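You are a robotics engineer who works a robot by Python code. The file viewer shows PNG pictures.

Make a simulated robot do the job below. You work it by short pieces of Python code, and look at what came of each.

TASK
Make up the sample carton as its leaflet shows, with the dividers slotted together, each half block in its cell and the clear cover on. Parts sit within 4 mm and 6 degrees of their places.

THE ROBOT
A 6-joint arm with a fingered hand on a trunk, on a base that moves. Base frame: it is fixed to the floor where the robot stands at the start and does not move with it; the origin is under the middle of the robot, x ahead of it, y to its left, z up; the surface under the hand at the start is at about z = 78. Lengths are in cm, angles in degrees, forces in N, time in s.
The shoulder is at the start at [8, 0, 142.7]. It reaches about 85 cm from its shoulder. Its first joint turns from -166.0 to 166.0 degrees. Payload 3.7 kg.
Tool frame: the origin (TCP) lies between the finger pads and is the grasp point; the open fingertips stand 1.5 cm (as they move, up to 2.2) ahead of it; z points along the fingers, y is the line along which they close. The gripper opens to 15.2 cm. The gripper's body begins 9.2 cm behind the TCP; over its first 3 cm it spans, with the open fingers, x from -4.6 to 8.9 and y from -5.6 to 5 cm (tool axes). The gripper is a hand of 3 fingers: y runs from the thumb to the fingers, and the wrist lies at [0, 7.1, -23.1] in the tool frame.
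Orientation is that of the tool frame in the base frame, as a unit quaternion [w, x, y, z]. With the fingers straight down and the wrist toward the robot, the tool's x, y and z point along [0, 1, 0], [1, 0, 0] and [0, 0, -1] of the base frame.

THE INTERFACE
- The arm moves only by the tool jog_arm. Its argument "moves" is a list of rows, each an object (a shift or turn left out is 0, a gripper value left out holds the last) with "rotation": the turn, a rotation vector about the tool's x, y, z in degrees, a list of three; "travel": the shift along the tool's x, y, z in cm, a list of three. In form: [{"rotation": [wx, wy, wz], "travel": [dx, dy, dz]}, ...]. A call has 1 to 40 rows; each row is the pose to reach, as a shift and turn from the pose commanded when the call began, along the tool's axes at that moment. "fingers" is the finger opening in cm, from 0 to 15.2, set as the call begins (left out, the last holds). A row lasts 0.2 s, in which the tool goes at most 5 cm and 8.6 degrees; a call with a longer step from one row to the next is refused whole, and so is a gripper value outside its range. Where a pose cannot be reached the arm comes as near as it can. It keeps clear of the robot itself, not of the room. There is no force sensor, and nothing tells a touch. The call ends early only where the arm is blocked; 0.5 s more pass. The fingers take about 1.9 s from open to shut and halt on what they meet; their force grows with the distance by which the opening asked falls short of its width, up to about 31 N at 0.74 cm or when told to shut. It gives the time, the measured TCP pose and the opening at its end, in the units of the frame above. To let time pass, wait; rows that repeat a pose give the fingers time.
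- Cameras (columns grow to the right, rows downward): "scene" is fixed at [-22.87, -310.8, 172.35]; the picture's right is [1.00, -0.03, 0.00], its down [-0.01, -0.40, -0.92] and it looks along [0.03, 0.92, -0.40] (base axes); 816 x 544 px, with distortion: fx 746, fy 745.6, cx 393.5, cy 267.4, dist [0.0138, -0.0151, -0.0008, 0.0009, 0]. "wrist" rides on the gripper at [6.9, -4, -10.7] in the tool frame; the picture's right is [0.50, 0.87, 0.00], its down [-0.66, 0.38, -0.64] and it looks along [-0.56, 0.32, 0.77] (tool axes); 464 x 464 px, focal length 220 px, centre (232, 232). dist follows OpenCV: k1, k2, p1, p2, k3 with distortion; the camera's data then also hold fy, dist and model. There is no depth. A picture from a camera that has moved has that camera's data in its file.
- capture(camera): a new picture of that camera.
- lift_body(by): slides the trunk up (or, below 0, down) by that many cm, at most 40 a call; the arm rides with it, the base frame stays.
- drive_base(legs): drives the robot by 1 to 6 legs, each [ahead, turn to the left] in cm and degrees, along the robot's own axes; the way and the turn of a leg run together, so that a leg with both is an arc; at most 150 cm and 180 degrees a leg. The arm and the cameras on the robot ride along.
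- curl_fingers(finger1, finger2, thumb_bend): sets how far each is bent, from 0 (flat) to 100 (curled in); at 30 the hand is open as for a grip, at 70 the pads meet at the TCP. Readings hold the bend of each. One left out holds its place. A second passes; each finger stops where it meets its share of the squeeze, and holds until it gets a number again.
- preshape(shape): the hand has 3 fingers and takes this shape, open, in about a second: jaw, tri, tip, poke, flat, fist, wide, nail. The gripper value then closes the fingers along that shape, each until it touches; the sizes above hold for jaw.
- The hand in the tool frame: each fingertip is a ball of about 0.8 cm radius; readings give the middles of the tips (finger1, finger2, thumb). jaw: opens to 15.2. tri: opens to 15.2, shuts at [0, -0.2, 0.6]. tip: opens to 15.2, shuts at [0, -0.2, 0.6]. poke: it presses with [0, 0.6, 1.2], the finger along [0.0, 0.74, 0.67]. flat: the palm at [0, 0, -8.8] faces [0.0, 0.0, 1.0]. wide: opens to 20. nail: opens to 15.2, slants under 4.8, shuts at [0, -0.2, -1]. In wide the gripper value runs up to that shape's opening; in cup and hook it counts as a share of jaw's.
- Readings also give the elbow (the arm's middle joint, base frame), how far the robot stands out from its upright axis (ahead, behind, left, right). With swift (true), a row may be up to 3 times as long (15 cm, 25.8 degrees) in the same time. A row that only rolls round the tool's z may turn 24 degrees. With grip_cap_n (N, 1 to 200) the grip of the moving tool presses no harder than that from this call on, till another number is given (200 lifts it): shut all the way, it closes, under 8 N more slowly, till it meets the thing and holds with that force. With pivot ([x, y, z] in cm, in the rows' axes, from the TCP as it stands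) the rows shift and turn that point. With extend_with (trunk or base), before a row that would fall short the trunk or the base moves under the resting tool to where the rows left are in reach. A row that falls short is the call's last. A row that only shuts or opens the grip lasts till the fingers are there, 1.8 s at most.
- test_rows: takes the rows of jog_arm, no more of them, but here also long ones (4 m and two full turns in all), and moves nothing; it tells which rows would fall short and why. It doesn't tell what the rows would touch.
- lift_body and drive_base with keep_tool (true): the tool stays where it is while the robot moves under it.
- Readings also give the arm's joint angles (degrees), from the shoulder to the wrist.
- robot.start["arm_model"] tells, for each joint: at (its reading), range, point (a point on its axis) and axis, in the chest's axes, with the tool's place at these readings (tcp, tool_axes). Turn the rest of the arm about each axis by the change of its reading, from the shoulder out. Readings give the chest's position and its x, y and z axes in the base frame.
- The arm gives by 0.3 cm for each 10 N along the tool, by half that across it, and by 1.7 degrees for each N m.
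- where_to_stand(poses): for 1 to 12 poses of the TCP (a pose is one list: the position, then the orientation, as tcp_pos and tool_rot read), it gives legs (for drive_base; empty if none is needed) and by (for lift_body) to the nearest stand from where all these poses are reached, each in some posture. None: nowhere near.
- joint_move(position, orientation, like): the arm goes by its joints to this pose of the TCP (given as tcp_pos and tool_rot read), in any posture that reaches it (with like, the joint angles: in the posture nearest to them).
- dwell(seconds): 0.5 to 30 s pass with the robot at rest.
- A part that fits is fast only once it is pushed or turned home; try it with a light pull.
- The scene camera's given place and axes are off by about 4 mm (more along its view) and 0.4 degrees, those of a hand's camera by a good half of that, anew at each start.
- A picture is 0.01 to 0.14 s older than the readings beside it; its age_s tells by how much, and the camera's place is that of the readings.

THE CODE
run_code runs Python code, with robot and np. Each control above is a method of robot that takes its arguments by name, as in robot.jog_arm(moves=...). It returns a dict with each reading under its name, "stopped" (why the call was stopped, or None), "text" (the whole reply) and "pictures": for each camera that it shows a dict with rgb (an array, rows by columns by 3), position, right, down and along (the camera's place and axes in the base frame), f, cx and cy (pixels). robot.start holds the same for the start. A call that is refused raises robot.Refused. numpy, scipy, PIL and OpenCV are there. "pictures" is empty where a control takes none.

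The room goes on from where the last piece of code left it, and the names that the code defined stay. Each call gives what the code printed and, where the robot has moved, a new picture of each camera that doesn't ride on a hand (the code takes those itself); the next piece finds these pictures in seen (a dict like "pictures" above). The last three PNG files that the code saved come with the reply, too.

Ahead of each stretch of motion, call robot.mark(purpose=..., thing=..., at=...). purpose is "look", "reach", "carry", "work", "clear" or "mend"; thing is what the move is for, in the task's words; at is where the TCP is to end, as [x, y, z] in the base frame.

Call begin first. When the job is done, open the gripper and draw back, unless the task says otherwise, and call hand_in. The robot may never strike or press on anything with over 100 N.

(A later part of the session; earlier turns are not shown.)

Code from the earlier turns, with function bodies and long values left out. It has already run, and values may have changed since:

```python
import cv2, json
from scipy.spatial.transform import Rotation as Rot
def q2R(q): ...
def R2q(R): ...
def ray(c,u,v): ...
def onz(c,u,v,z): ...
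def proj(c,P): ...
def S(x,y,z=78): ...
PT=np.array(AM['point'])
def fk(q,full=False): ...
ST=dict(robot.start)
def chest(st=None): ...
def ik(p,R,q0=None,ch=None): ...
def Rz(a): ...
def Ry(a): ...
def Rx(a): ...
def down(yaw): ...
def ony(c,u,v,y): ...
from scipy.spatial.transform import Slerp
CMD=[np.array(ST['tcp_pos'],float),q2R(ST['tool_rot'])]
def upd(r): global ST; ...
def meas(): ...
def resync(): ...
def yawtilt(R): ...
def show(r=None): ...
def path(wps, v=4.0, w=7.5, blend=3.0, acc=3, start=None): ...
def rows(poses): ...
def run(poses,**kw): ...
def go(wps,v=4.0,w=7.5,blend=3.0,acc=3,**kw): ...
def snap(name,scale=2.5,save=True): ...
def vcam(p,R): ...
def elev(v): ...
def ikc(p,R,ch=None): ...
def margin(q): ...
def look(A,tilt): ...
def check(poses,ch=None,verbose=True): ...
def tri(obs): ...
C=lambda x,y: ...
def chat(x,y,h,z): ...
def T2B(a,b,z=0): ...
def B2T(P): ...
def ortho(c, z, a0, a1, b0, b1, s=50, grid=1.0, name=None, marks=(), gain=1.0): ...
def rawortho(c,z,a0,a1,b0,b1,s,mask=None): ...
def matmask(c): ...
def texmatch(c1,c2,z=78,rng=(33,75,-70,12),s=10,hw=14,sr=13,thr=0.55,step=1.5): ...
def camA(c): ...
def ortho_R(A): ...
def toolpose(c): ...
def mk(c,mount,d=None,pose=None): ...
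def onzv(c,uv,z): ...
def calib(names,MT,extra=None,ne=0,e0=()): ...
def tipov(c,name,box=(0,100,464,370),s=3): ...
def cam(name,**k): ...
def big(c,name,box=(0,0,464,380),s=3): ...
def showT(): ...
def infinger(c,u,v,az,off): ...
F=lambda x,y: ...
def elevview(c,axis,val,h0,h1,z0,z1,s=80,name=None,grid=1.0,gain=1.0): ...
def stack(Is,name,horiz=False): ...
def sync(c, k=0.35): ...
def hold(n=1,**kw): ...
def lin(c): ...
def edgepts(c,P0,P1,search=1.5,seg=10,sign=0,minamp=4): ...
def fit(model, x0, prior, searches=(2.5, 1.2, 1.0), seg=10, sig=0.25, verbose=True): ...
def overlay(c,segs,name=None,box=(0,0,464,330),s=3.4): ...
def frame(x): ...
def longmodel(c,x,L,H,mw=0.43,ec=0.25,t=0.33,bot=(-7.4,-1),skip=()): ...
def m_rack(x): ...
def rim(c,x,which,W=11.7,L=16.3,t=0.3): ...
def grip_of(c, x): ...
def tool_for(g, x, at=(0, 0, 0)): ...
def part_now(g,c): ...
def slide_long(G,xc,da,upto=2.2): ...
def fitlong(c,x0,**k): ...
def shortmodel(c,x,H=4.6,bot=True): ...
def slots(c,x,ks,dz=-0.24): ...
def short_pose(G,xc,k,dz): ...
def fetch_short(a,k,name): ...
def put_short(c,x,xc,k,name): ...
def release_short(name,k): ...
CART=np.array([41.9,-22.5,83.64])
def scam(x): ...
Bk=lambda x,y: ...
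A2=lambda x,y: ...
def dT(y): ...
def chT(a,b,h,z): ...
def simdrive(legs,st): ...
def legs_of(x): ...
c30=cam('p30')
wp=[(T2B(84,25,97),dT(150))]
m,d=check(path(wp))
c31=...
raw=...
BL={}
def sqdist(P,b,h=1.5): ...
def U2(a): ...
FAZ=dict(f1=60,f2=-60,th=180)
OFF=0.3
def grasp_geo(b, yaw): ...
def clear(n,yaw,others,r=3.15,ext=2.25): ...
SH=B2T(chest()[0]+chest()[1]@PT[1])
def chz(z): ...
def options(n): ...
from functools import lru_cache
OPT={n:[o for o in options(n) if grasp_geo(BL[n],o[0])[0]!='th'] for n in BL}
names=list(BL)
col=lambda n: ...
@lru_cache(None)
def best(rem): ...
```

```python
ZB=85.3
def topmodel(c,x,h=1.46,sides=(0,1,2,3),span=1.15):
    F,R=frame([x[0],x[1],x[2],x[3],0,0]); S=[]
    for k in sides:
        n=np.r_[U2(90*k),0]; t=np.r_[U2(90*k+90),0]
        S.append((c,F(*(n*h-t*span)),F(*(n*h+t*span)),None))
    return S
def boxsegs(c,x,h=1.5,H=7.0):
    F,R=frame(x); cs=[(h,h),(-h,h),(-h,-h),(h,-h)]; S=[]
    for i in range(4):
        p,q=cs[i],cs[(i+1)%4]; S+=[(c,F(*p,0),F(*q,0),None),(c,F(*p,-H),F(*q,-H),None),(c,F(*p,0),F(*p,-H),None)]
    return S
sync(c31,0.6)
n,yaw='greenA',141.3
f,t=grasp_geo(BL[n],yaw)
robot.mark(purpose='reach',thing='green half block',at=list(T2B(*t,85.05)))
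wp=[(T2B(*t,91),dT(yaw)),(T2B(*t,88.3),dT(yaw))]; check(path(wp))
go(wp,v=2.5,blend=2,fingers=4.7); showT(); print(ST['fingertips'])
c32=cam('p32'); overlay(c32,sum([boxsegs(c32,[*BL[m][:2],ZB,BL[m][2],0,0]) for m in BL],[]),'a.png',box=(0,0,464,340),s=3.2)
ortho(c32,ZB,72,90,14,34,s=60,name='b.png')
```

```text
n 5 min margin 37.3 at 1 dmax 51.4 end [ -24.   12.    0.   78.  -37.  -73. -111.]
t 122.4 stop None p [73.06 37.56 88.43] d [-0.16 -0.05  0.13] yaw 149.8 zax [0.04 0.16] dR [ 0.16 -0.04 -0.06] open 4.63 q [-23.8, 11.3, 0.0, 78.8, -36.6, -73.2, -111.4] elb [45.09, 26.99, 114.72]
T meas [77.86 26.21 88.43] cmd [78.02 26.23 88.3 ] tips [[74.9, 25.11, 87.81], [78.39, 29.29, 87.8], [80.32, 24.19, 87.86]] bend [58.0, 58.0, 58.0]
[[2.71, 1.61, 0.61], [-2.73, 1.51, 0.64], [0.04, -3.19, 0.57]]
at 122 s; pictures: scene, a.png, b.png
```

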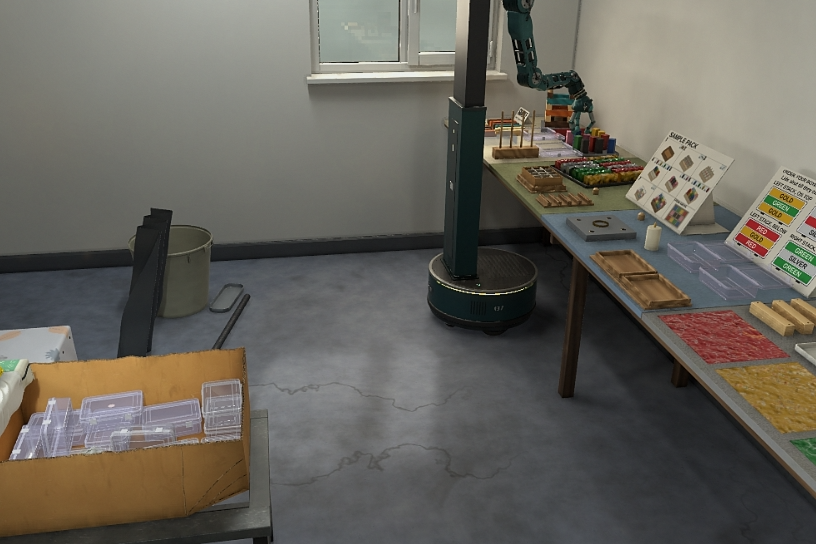

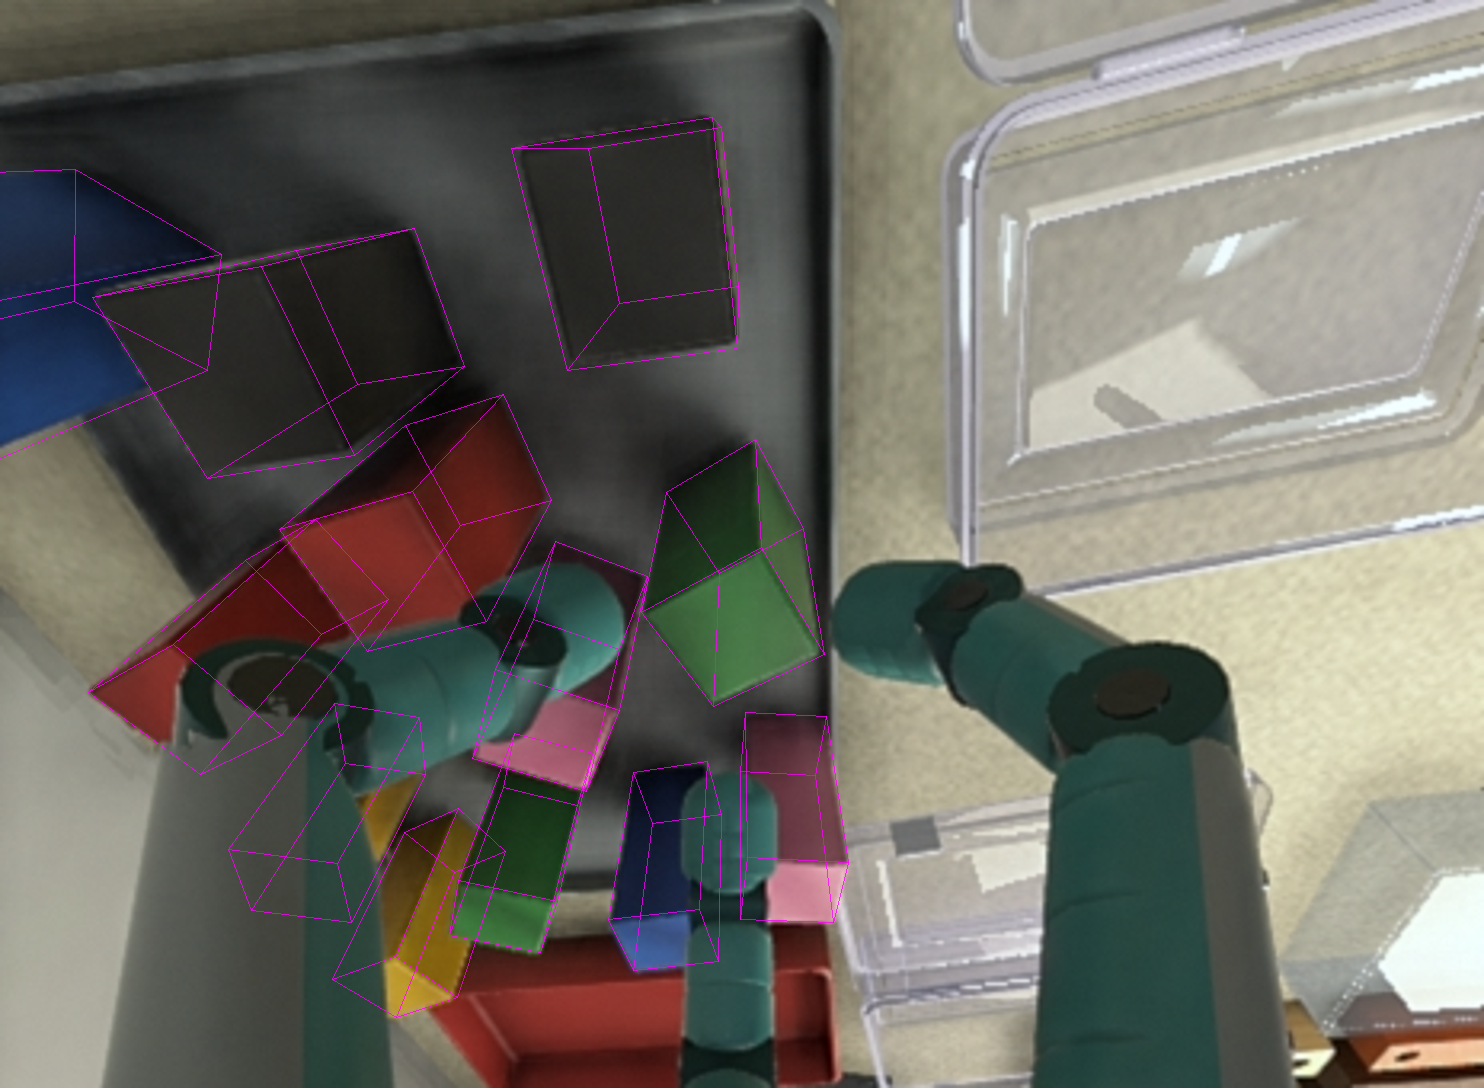

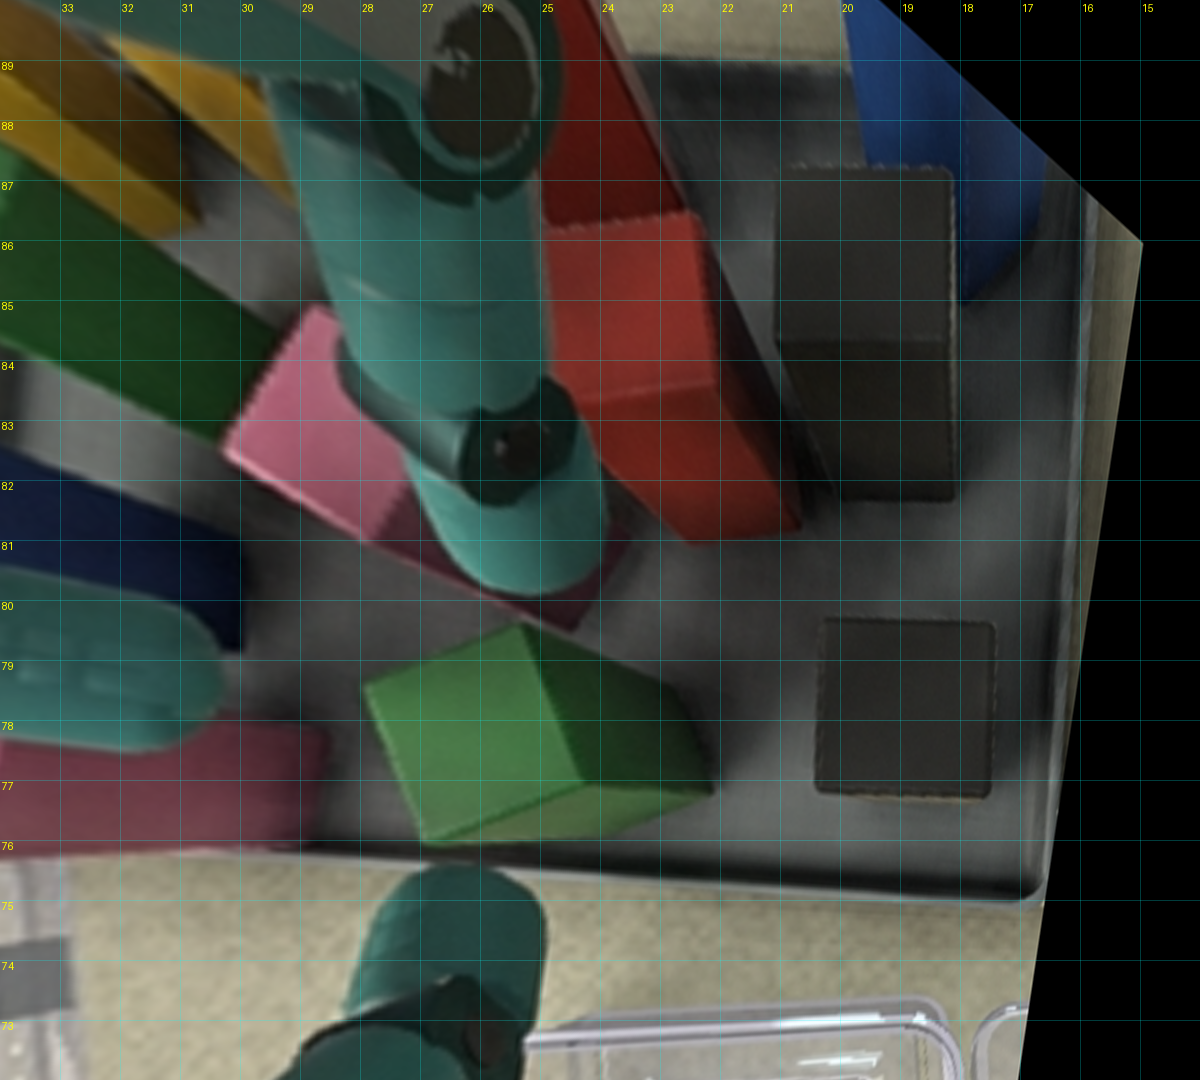

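```python
HB,BH=1.48,7.0
def finger_caps(c):
    p,R=c['pose']; out=[]
    for t in c['tips']:
        r=np.hypot(t[0],t[1]); e=np.r_[t[:2]/r,0]; z=np.array([0,0,1.])
        pts=[e*(r+0.15)+z*(t[2]-0.05),e*(r+1.45)+z*(t[2]-1.7),e*(5.1+0.4*(r-2))+z*-4.1,e*4+z*-10]
        out+=[(p+R@a,p+R@b,rr) for a,b,rr in zip(pts[:-1],pts[1:],(1.25,1.25,1.5))]
    return out
def visible(c,P,boxes=(),caps=None):
    P=np.atleast_2d(P); o=c['position']; D=P-o; L=np.linalg.norm(D,axis=1); D=D/L[:,None]
    uv=proj(c,P); ok=(uv>4).all(1)&(uv[:,0]<460)&(uv[:,1]<352)&(D@c['along']>0.1)
    for a,b,r in (finger_caps(c) if caps is None else caps):
        for s in np.linspace(0,1,7):
            q=a+s*(b-a)-o; t=np.clip(D@q,0,L); ok&=np.linalg.norm(t[:,None]*D-q,axis=1)>r
    for x,h,H in boxes:
        F,R=frame(x); ol=R.T@(o-F(0,0,-H/2)); dl=D@R+1e-9; hs=np.array([h,h,H/2+h-HB]) if np.isscalar(h) else np.r_[h,H/2]
        t1=(-hs-ol)/dl; t2=(hs-ol)/dl; tn=np.minimum(t1,t2).max(1); tf=np.maximum(t1,t2).min(1)
        ok&=~((tn<tf)&(tn<L))
    return ok
def visruns(c,x,edges,boxes=(),minpx=4):
    F,R=frame(x); out=[]; caps=finger_caps(c)
    for A,B,Bp in edges:
        A=np.array(A,float);B=np.array(B,float); s=np.linspace(0,1,41); Pl=A+s[:,None]*(B-A); Pw=F(0,0,0)+Pl@R.T
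        ok=np.r_[False,visible(c,Pw,boxes,caps),False]; st_=np.where(ok[1:]&~ok[:-1])[0]; en=np.where(~ok[1:]&ok[:-1])[0]-1
        for i,j in zip(st_,en):
            if j>i and np.linalg.norm(np.diff(proj(c,Pw[[i,j]]),axis=0))>minpx: out.append((Pl[i],Pl[j],Bp))
    return out
def mkmodel(c,runs,expand=lambda x:x):
    def m(x):
        F,R=frame(expand(x)); return [(c,F(*A),F(*B),None if Bp is None else R@np.array(Bp)) for A,B,Bp in runs]
    return m
def block_edges(c,x,h=HB,H=BH):
    F,R=frame(x); ol=R.T@(c['position']-F(0,0,0)); E=[]; fv=[]
    for k in range(4):
        n=np.r_[U2(90*k),0]; t=np.r_[U2(90*k+90),0]; fv.append(ol@n-h)
        E.append((n*h-t*(h-.3),n*h+t*(h-.3),None))
        if fv[-1]>0.8: E.append((n*h-t*(h-.35)-[0,0,H],n*h+t*(h-.35)-[0,0,H],None))
    for k in range(4):
        a,b=fv[k],fv[(k+1)%4]
        if max(a,b)>0.8 and not(0<min(a,b)<1.2):
            q=np.r_[U2(90*k)+U2(90*k+90),0]*(h-0.02); E.append((q-[0,0,.4],q-[0,0,H-.5],None))
    return E
def fitblock(c,x0,prior,boxes=(),searches=(3,2,1.2),verbose=True,free=6):
    x0=np.array(x0,float); ex=lambda x:np.r_[x,x0[free:]]
    runs=visruns(c,x0,block_edges(c,x0),boxes); m=mkmodel(c,runs,ex)
    x=fit(m,x0[:free],prior[:free],searches=searches,seg=8,verbose=verbose); return ex(x),m(x)
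def traybox(n): return (np.r_[BL[n][:2],ZB,BL[n][2],0,0],1.62,BH)
REM=list(BL)
xb,segs=fitblock(c32,traybox(n)[0],[.3,.3,.1,5],[traybox(m) for m in REM if m!=n],free=4)
BL[n]=np.array([xb[0],xb[1],xb[3]]); yaw=xb[3]+120; f,t=grasp_geo(BL[n],yaw); sync(c32,0.5)
go([(T2B(*t,xb[2]-0.25),dT(yaw))],v=1.2); showT()
c33=cam('p33')
hold(1,fingers=0,grip_cap_n=10); showT(); print(ST['fingertips'])
c34=cam('p34')
stack([overlay(c,boxsegs(c,xb),box=(130,110,340,290),s=4) for c in (c33,c34)],'a.png',True)
```

```text
x [77.78 26.14 85.27 20.16] 
sd [0.01 0.03 0.05 0.41] 
res [(2, 0.14), (3, -0.35), (2, -0.98), (2, 0.01), (2, -1.05), (3, 0.57), (3, 0.28), (3, 0.05), (4, 0.03)]
t 123.7 stop None p [73.3  37.73 85.06] d [0.04 0.11 0.04] yaw 148.9 zax [-0.1  -0.06] dR [-0.06  0.1   0.16] open 4.63 q [-23.7, 13.5, 0.0, 68.4, -38.6, -67.2, -105.3] elb [46.02, 27.38, 115.26]
T meas [78.12 26.34 85.06] cmd [78.06 26.24 85.02] tips [[75.15, 25.29, 84.46], [78.52, 29.51, 84.45], [80.55, 24.28, 84.49]] bend [58.0, 58.0, 58.0]
t 125.2 stop None p [73.31 37.73 85.1 ] d [0.05 0.11 0.08] yaw 148.9 zax [0. 0.] dR [ 0.   -0.    0.16] open 3.27 q [-23.7, 13.4, 0.0, 68.5, -38.7, -67.2, -105.3] elb [46.02, 27.38, 115.26]
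T meas [78.13 26.34 85.1 ] cmd [78.06 26.24 85.02] tips [[76.62, 25.76, 84.85], [78.53, 28.71, 84.44], [79.91, 24.84, 84.56]] bend [67.0, 62.0, 61.0]
[[1.41, 0.79, 0.25], [-2.08, 1.2, 0.66], [0.02, -2.33, 0.54]]
at 125 s; pictures: scene, a.png
```

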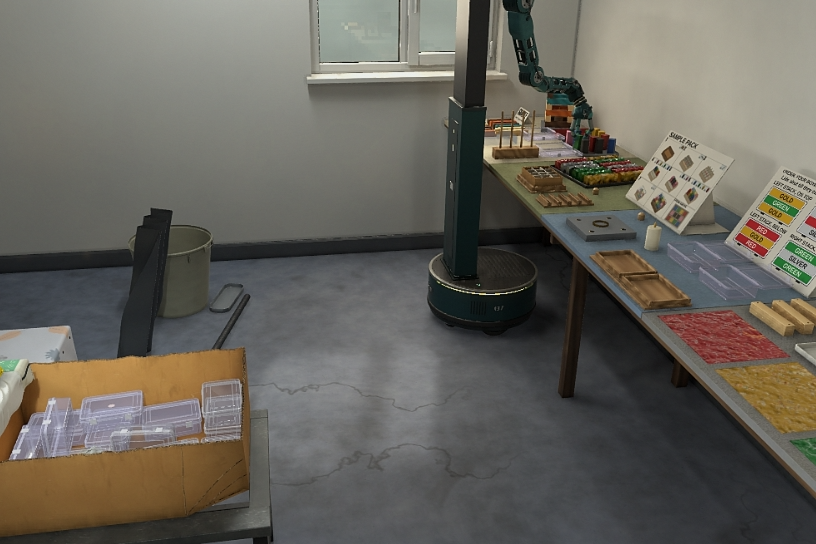

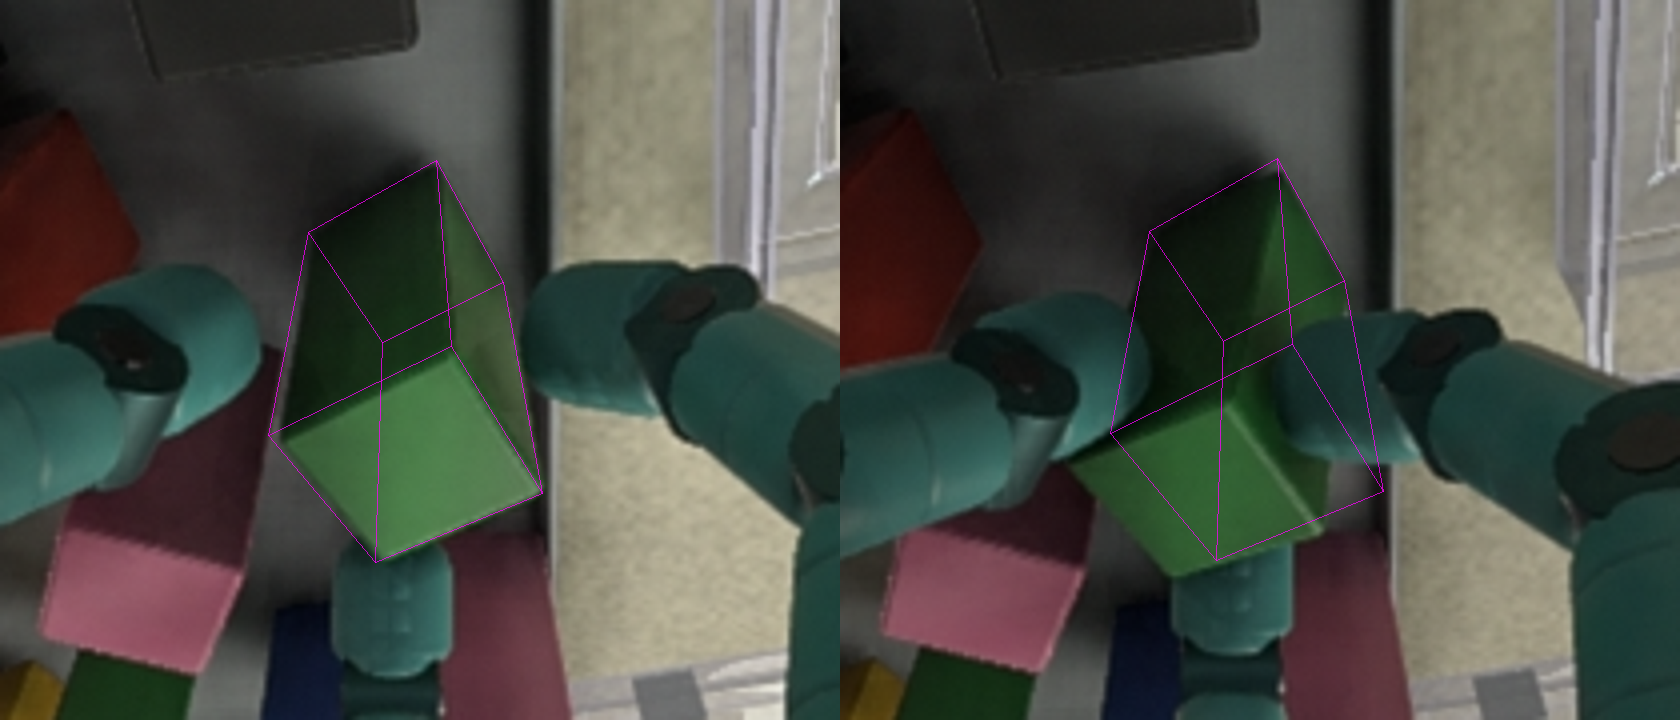

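```python
robot.mark(purpose='carry',thing='green half block',at=list(T2B(45.7,-20.6,85.5)))
go([(CMD[0]+[0,0,8.5],CMD[1])],v=2.5); showT(); print(ST['fingertips'])
c35=cam('p35'); pT=B2T(c35['pose'][0])
x0=np.r_[pT[:2]-0.5*U2(yaw+60),pT[2]+0.25,xb[3],0,0]
overlay(c35,boxsegs(c35,x0),'a.png',box=(130,110,340,290),s=6)
```

```text
t 126.9 stop None p [73.29 37.58 93.51] d [ 0.03 -0.04 -0.01] yaw 148.9 zax [0. 0.] dR [ 0.   -0.    0.16] open 3.25 q [-23.7, 11.8, 0.0, 89.5, -35.5, -82.7, -117.3] elb [45.12, 27.04, 114.99]
T meas [78.09 26.2  93.51] cmd [78.06 26.24 93.52] tips [[76.12, 25.45, 92.94], [78.52, 28.54, 92.97], [79.82, 24.7, 92.94]] bend [64.0, 62.0, 61.0]
[[1.83, 1.03, 0.57], [-2.08, 1.16, 0.54], [0.05, -2.29, 0.57]]
at 127 s; pictures: scene, a.png
```

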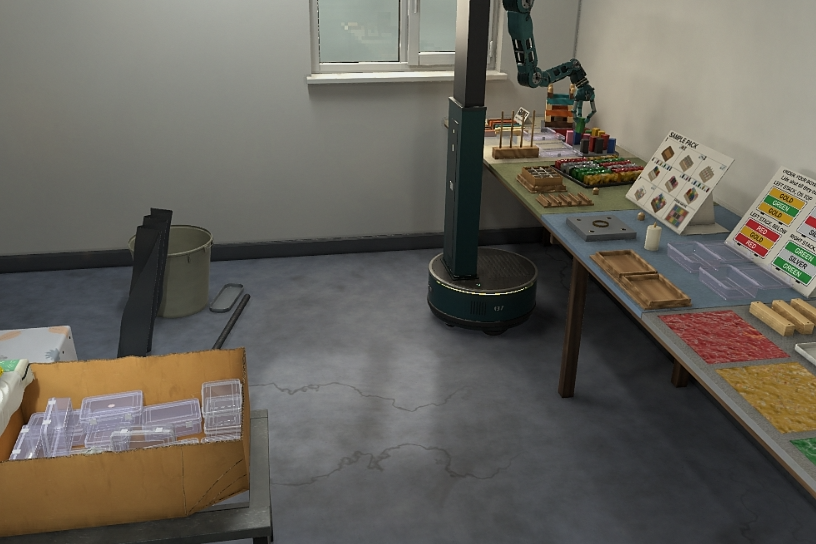

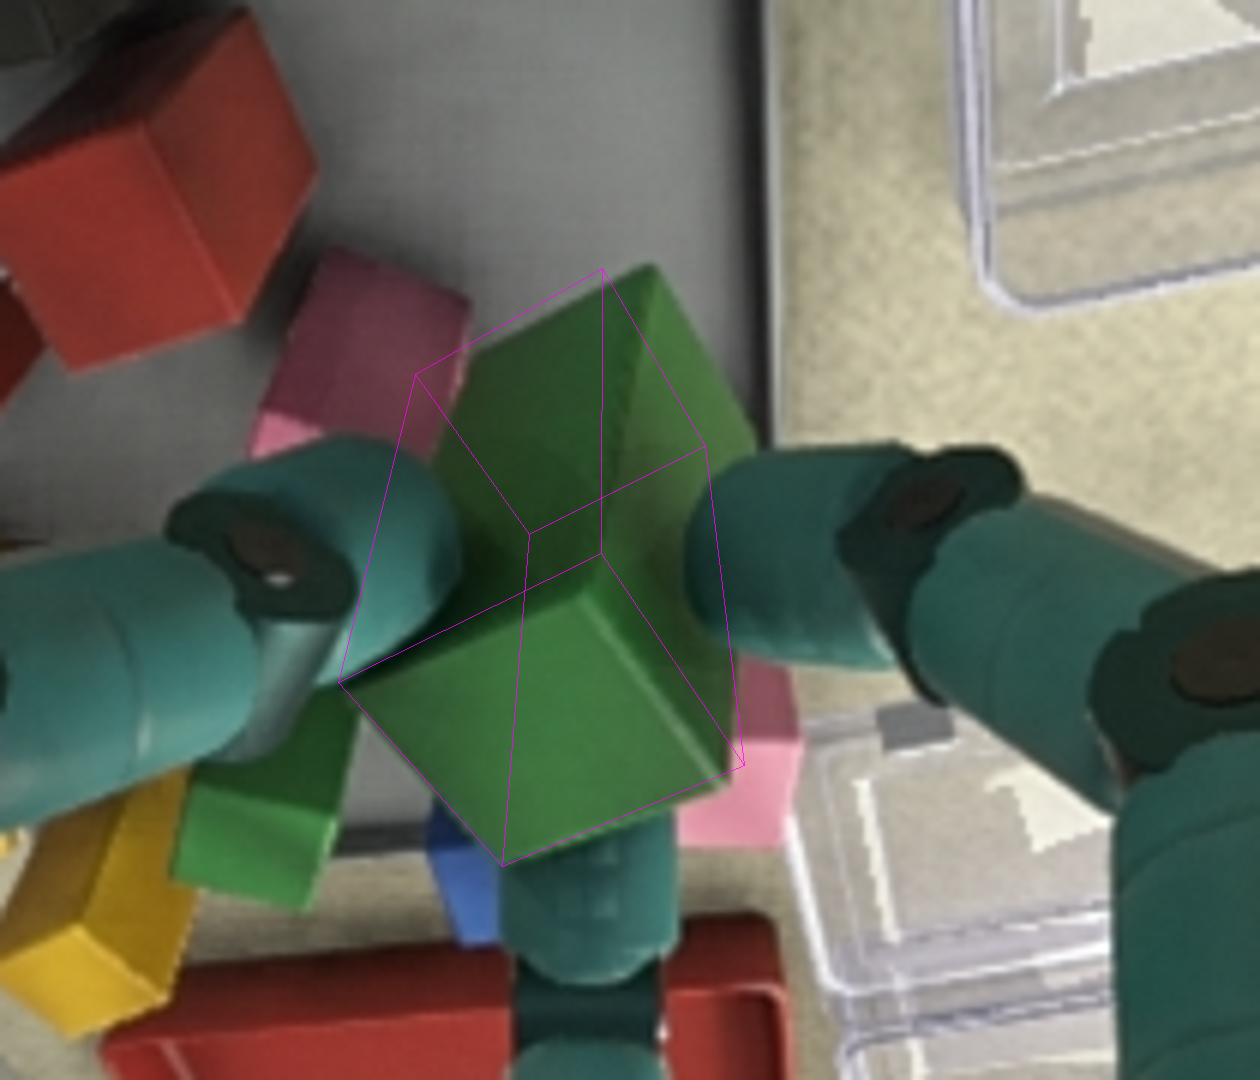

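```python
from scipy.ndimage import gaussian_filter
from scipy.optimize import minimize
def coarse(c,x0,sd,runs,N=1500,seed=0):
    im_=np.sqrt(lin(c)+4)*16; rs=np.random.RandomState(seed)
    Pl=[];Tl=[]
    for A,B,_ in runs:
        k=max(2,int(np.linalg.norm(B-A)/0.3)); s=np.linspace(0,1,k)[:,None]; Pl.append(A+s*(B-A)); Tl.append(np.tile((B-A)/np.linalg.norm(B-A),(k,1)))
    Pl=np.vstack(Pl);Tl=np.vstack(Tl); x0=np.array(x0,float); sd=np.array(sd,float)
    def scorer(sg):
        gx=gaussian_filter(im_,(sg,sg,0),order=(0,1,0))*sg; gy=gaussian_filter(im_,(sg,sg,0),order=(1,0,0))*sg
        J=np.dstack([(gx*gx).sum(2),(gx*gy).sum(2),(gy*gy).sum(2)]).astype(np.float32)
        def sc_(z):
            F,R=frame(x0+z*sd); Pw=F(0,0,0)+Pl@R.T; a=proj(c,Pw); t=proj(c,Pw+0.05*Tl@R.T)-a; t/=np.linalg.norm(t,axis=1)[:,None]
            j=cv2.remap(J,(a[:,0]-.5).astype(np.float32)[:,None],(a[:,1]-.5).astype(np.float32)[:,None],cv2.INTER_LINEAR)[:,0]
            gn=np.sqrt(np.maximum(j[:,0]*t[:,1]**2-2*j[:,1]*t[:,0]*t[:,1]+j[:,2]*t[:,0]**2,0)); gt=np.sqrt(np.maximum(j[:,0]+j[:,2]-gn**2,0))
            v=np.maximum(gn-gt,0); return -np.mean(v/(v+6))+0.004*z@z
        return sc_
    f2=scorer(2.0); Z=rs.randn(N,6); S=np.array([f2(z) for z in Z]); f1=scorer(0.9); out=[]
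    for i in np.argsort(S)[:6]:
        z=minimize(f2,Z[i],method='Powell',options=dict(xtol=.03,ftol=2e-3,maxfev=350)).x
        r=minimize(f1,z,method='Nelder-Mead',options=dict(maxfev=350,initial_simplex=np.vstack([z,z+0.2*np.eye(6)]))); out.append((r.fun,r.x))
    out.sort(key=lambda o:o[0]); return x0+out[0][1]*sd,[round(o[0],3) for o in out]
def inhand(c,x0,sd=(.25,.25,.12,2.5,3,3),verbose=True,boxes=()):
    # x is the pose of the top's middle
    x,s=coarse(c,x0,sd,visruns(c,x0,block_edges(c,x0),boxes))
    x,segs=fitblock(c,x,[.2,.2,.1,3,3,3],boxes,searches=(1.6,1.2),verbose=False)
    if verbose: print('scores',s,'block',x)
    return x,segs
x35,segs=inhand(c35,x0+[0.2,0.1,0,0,5,0])
overlay(c35,segs,'a.png',box=(130,110,340,290),s=6); print(pT)
```

```text
scores [np.float64(-0.661), np.float64(-0.661), np.float64(-0.661), np.float64(-0.661), np.float64(-0.66), np.float64(-0.66)] block [78.7  26.56 93.69 19.63  7.76 -0.29]
[78.11 26.14 93.45]
at 127 s; pictures: a.png
```

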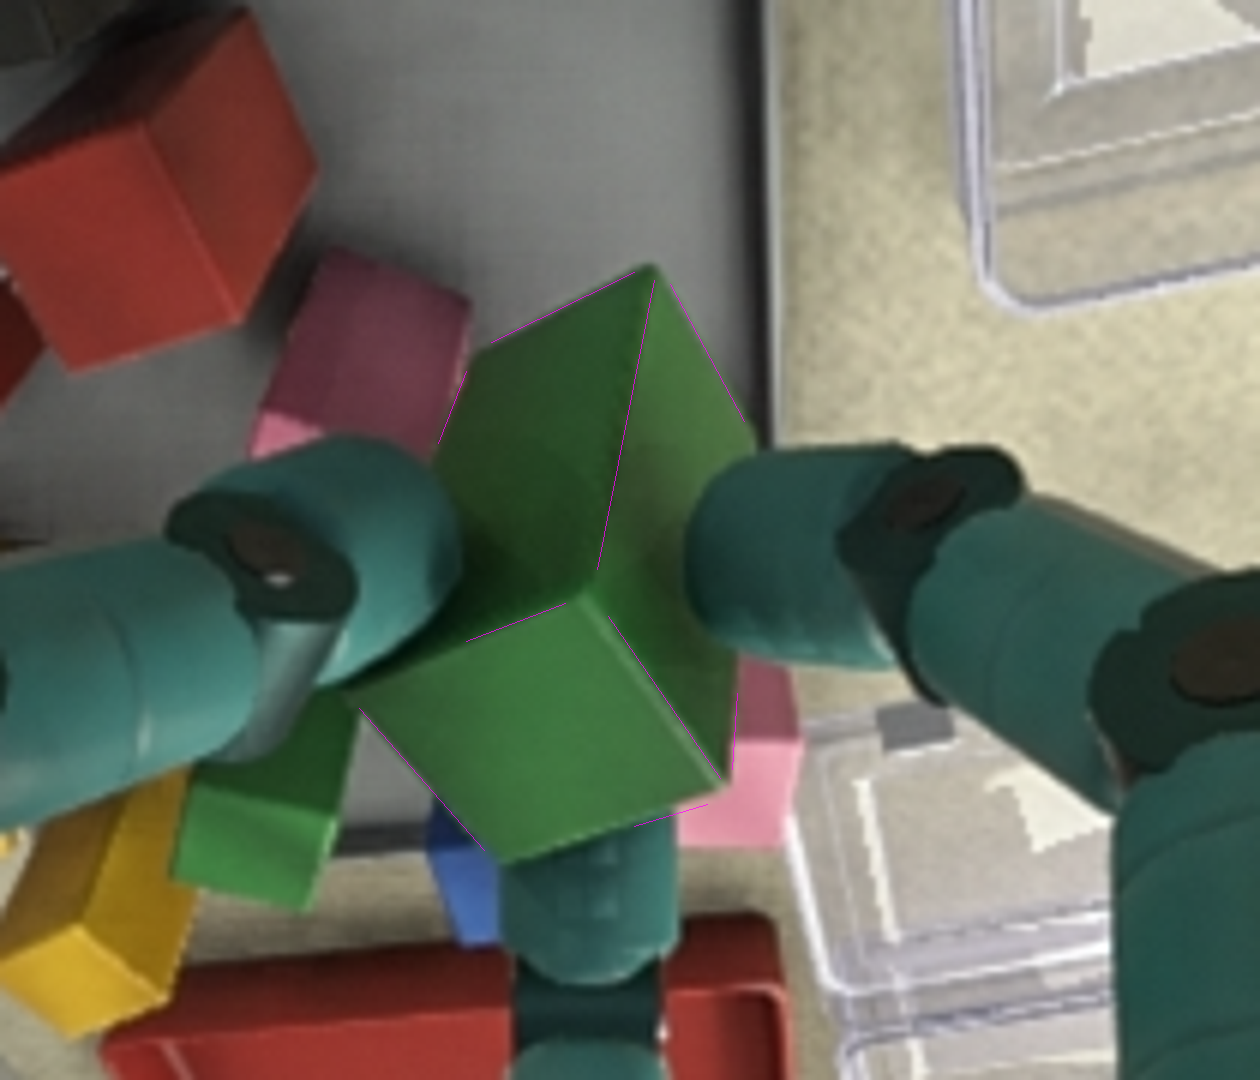

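```python
def block_edges(c,x,h=1.5,H=BH,rho=0.15):
    F,R=frame(x); ol=R.T@(c['position']-F(0,0,0)); E=[]; Z=np.array([0,0,1.]); cen=np.array([0,0,-H/2])
    ext=lambda n:H/2 if abs(n[2])>.5 else h
    ns=[np.r_[U2(90*k),0] for k in range(4)]
    pairs=[(n,Z) for n in ns]+[(n,-Z) for n in ns]+[(ns[k],ns[(k+1)%4]) for k in range(4)]
    for n1,n2 in pairs:
        f1=(ol-cen)@n1-ext(n1); f2=(ol-cen)@n2-ext(n2)
        if max(f1,f2)<0.8 or 0<min(f1,f2)<1.2: continue
        t=np.cross(n1,n2); m=cen+n1*(ext(n1)-rho)+n2*(ext(n2)-rho)
        if min(f1,f2)>0: nn=(n1+n2)/np.sqrt(2)
        else:
            nn=np.cross(t,ol-m); nn/=np.linalg.norm(nn); nn*=np.sign(nn@(n1+n2))
        L=ext(t)-0.35; E.append((m+rho*nn-t*L,m+rho*nn+t*L,None))
    return E
print(fitblock(c33,xb,[.3,.3,.2,5,3,3],[traybox(m) for m in REM if m!=n])[0])
x35,segs=fitblock(c35,x35,[.2,.2,.1,3,3,3],searches=(2,1.5))
overlay(c35,segs,'a.png',box=(130,110,340,290),s=6)
GB=grip_of(c35,x35); BB=(0,0,-BH)
def cell(i,j): return np.array([CART[0]+3.8*(1-i),CART[1]+3.8*(1.5-j)])
def place_pose(G,ab,zb,byaw): return tool_for(G,[ab[0],ab[1],zb,byaw,0,0],BB)
def best_yaw(G,ab):
    sc_=[min(margin(ikc(*place_pose(G,ab,z,y),chz(147.6))[0]) for z in (80,87)) if ikc(*place_pose(G,ab,84,y),chz(147.6))[0] is not None and ikc(*place_pose(G,ab,84,y),chz(147.6))[0][6]<0 else -99 for y in (0,90,180,270)]
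    return 90*int(np.argmax(sc_)),sc_
by,s_=best_yaw(GB,cell(0,1)); print(by,s_)
def carry_path(p0,R0,p1,R1,zmid,n=8):
    # swing round the shoulder, keeping the hand's turn in step with the arm's
    a0=B2T(p0)-SH; a1=B2T(p1)-SH; r0,r1=np.hypot(*a0[:2]),np.hypot(*a1[:2]); t0,t1=[np.degrees(np.arctan2(a[1],a[0])) for a in (a0,a1)]
    sl=Slerp([0,1],Rot.from_matrix([Rz(-t0)@R0,Rz(-t1)@R1])); out=[]
    for s in np.linspace(0,1,n+1)[1:]:
        t=t0+s*(t1-t0); r=r0+s*(r1-r0)-3*np.sin(np.pi*s); z=p0[2]+s*(p1[2]-p0[2]); z=z+(max(z,zmid)-z)*min(1,4*min(s,1-s))
        out.append((T2B(*(SH[:2]+r*U2(t)),z),Rz(t)@sl(s).as_matrix()))
    return out
sync(c35,0.7)
P1=place_pose(GB,cell(0,1),84.6,by)
ps=path(carry_path(*CMD,*P1,93.5),v=4.5,w=8,blend=2,acc=4); check(ps)
```

```text
x [77.7  26.31 85.2  20.21  0.4  -1.73] 
sd [0.01 0.03 0.04 0.29 0.19 0.18] 
res [(3, 0.68), (4, -0.07), (3, 0.37), (4, 0.03), (3, -0.34), (3, 0.36), (1, -0.4), (2, -0.09), (5, -0.26), (6, 0.22)]
[77.7  26.31 85.2  20.21  0.4  -1.73]
x [78.69 26.49 93.8  19.46  7.76 -0.25] 
sd [0.02 0.04 0.06 0.43 0.21 0.21] 
res [(3, -0.27), (1, 1.33), (4, -0.2), (2, 0.01), (3, 0.04), (3, 0.16), (1, 0.43), (6, -0.1), (1, -0.38)]
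270 [-99, -99, np.float64(-18.148302782717224), np.float64(26.15319233339683)]
n 17 min margin 26.9 at 11 dmax 47.8 end [ 68.   3.   0.  95. -42. -85. -96.]
at 127 s; pictures: a.png
```

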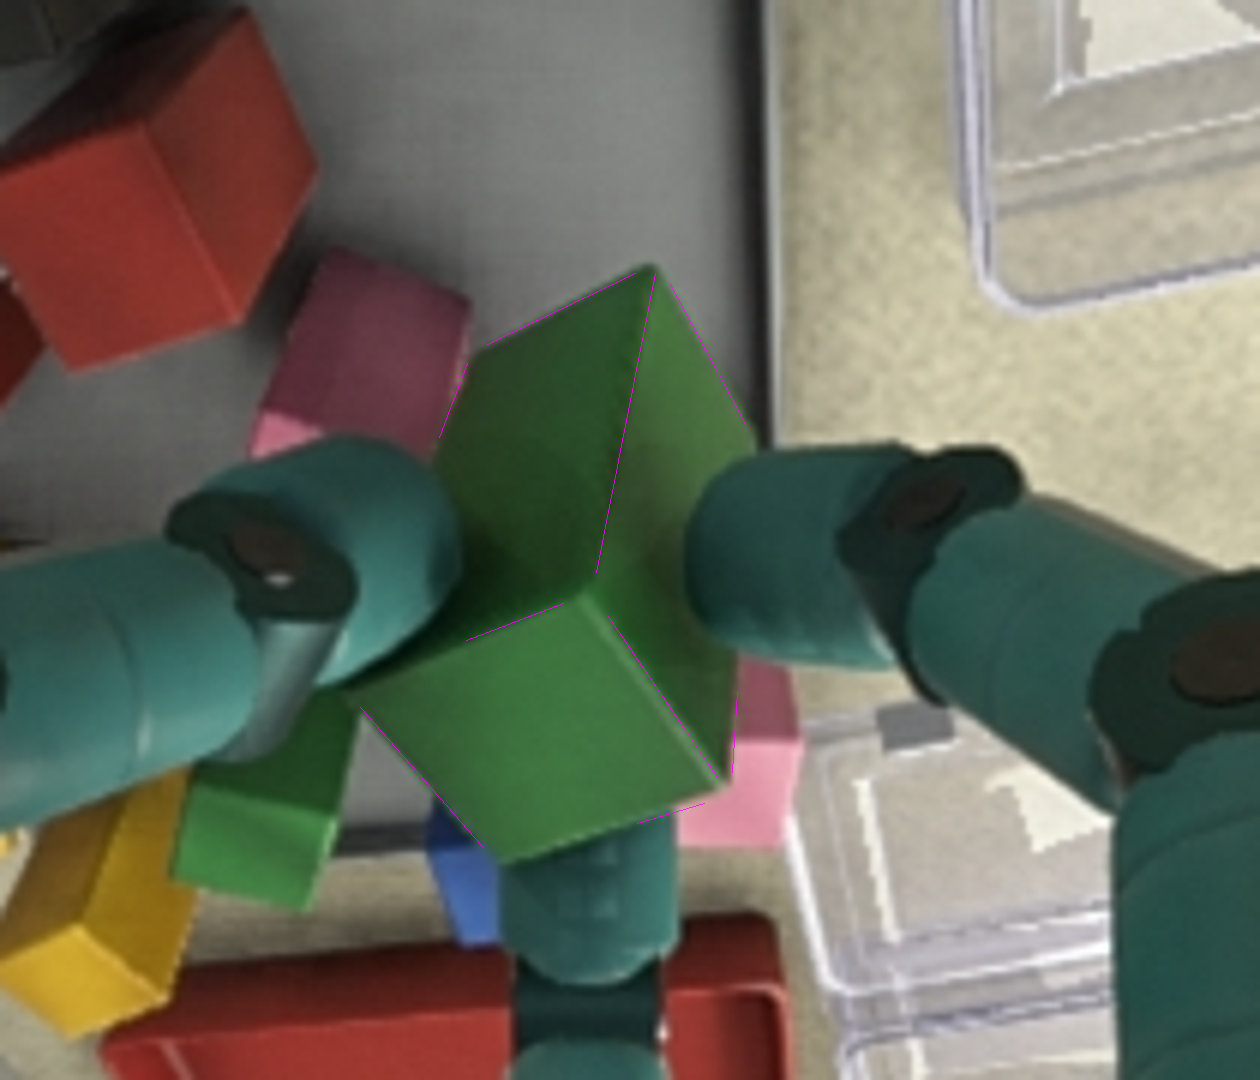

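```python
obs=[(c31,m) for m in ('redA','pinkA','pinkB','blueB','greenB','blueA')]+[(c32,'greenA'),(c32,'redA'),(c33,'greenA')]
def ranges(c,x,boxes):
    E=block_edges(c,x); out=[]
    for i,e in enumerate(E):
        for A,B,_ in visruns(c,x,[e],boxes):
            L=np.linalg.norm(e[1]-e[0]); out.append((i,np.linalg.norm(A-e[0])/L,np.linalg.norm(B-e[0])/L))
    return out
X0=[traybox(m)[0] for c,m in obs]
RG=[ranges(c,x,[traybox(k) for k in REM if k!=m]) for (c,m),x in zip(obs,X0)]
def mm_(v):
    S=[]
    for k,((c,m),x0_,rg) in enumerate(zip(obs,X0,RG)):
        x=x0_.copy(); x[[0,1,3]]+=v[3+3*k:6+3*k]; E=block_edges(c,x0_,v[0],v[1],v[2]); F,R=frame(x)
        for i,s0,s1 in rg:
            if i<len(E): A,B,_=E[i]; S.append((c,F(*(A+s0*(B-A))),F(*(A+s1*(B-A))),None))
    return S
v=fit(mm_,np.r_[1.48,7.0,0.1,np.zeros(3*len(obs))],np.r_[.2,.5,.2,[.3,.3,3]*len(obs)],searches=(2.5,1.5,1.2),verbose=False); print(v)
stack([overlay(c33,mm_(v),box=(170,130,290,270),s=7),overlay(c32,mm_(v),box=(170,110,290,250),s=7)],'a.png',True)
```

```text
[ 1.47  7.31  0.1   0.01  0.04  0.17  0.01  0.03 -2.31 -0.02  0.08 -1.87  0.02  0.08  0.46  0.06  0.07  1.01  0.03  0.03  0.12 -0.    0.02  0.3   0.13  0.05 -0.76 -0.07
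  0.05 -0.18]
at 127 s; pictures: a.png
```

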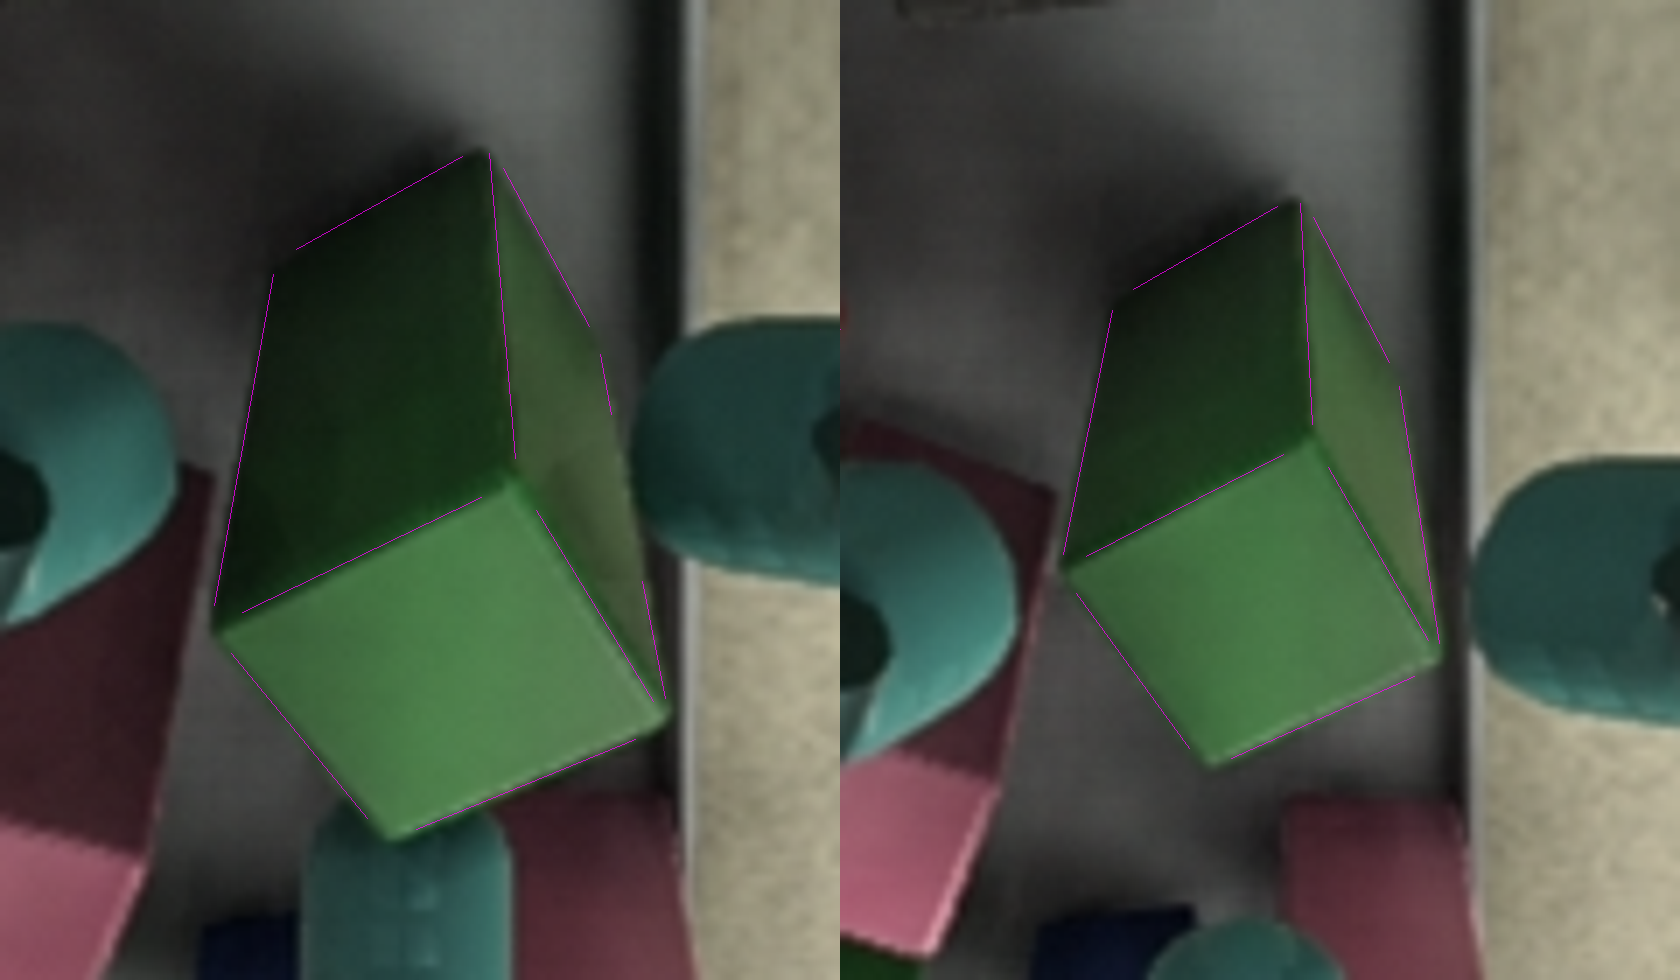

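```python
BH=7.25; BB=(0,0,-BH); block_edges.__defaults__=(1.48,BH,0.1); boxsegs.__defaults__=(1.48,BH)
x35,segs=fitblock(c35,x35,[.2,.2,.1,3,3,3],searches=(2,1.5)); GB=grip_of(c35,x35)
PLACED={}
def carton_edges():
    E=[];W=5.85;L=8.15
    for sg in(-1,1):
        E+=[((sg*W,-L+.3,0),(sg*W,L-.3,0),None),((sg*(W-.3),-L+.6,0),(sg*(W-.3),L-.6,0),(sg*.2,0,0)),((-W+.3,sg*L,0),(W-.3,sg*L,0),None)]
        for e in(-1,1):
            for b in(-5.7,-1.9,1.9,5.7): E.append(((sg*1.9+e*.165,b-1.35,-.24),(sg*1.9+e*.165,b+1.35,-.24),(-e*.2,0,0)))
    for b in(-3.8,0,3.8):
        for e in(-1,1): E.append(((-5.2,b+e*.165,-.24),(5.2,b+e*.165,-.24),(0,-e*.2,0)))
    return E
def placed_boxes(): return [(np.r_[cell(*ij),86.05,0,0,0],1.75,BH) for ij in PLACED]
def fitcarton(c,boxes,verbose=True):
    x0=np.r_[CART,0,0,0]; runs=visruns(c,x0,carton_edges(),list(boxes)+placed_boxes()); m=mkmodel(c,runs,lambda x:np.r_[x,0,0])
    x=fit(m,x0[:4],[.3,.3,.07,.3],searches=(3,1.5,1.2),verbose=False)
    if verbose: print('carton',x)
    return x,m(x)
def at_cell(G,ij,name,sd=(.08,.08,.05,1,1,1)):
    c=cam(name); xp=part_now(G,c)
    x,segs=inhand(c,xp,sd,boxes=placed_boxes())
    xc,s2=fitcarton(c,[(x,1.7,BH)])
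    ab=xc[:2]+Rz(xc[3])[:2,:2]@(cell(*ij)-CART[:2])
    print('pred',xp,'bottom off',B2T(frame(x)[0](*BB))-np.r_[ab,xc[2]])
    overlay(c,segs+s2,'a.png',box=(70,20,400,300),s=4.2)
    return c,x,xc,ab
P1=place_pose(GB,cell(0,1),84.6,by)
ps=path(carry_path(*CMD,*P1,93.5),v=4.5,w=8,blend=2,acc=4); m,d=check(ps)
run(ps); c36,x36,xc36,ab=at_cell(GB,(0,1),'p36')
```

```text
x [78.69 26.48 93.8  19.36  7.11  0.4 ] 
sd [0.02 0.03 0.04 0.35 0.21 0.19] 
res [(3, -0.13), (1, 1.44), (3, -0.17), (2, 0.06), (3, 0.08), (3, 0.05), (1, 0.22), (6, -0.11), (1, -0.02)]
n 17 min margin 26.4 at 11 dmax 47.8 end [ 67.   3.   0.  95. -43. -86. -97.]
t 130.9 stop None p [ 47.94 -12.59  91.3 ] d [-0.1   0.36 -0.13] yaw 39.1 zax [ 0.71 -7.06] dR [-0.06 -0.05 -0.2 ] open 3.25 q [67.2, 2.7, 0.0, 95.2, -42.9, -86.3, -96.8] elb [39.37, 16.8, 113.67]
scores [np.float64(-0.569), np.float64(-0.569), np.float64(-0.568), np.float64(-0.568), np.float64(-0.567), np.float64(-0.566)] block [ 45.51 -20.3   91.85 -86.15  -0.61   0.75]
carton [ 41.99 -22.55  83.6    0.1 ]
pred [ 45.69 -20.34  91.73 -90.21  -0.1    0.08] bottom off [-0.18  0.27  1.  ]
at 131 s; pictures: scene, a.png
```

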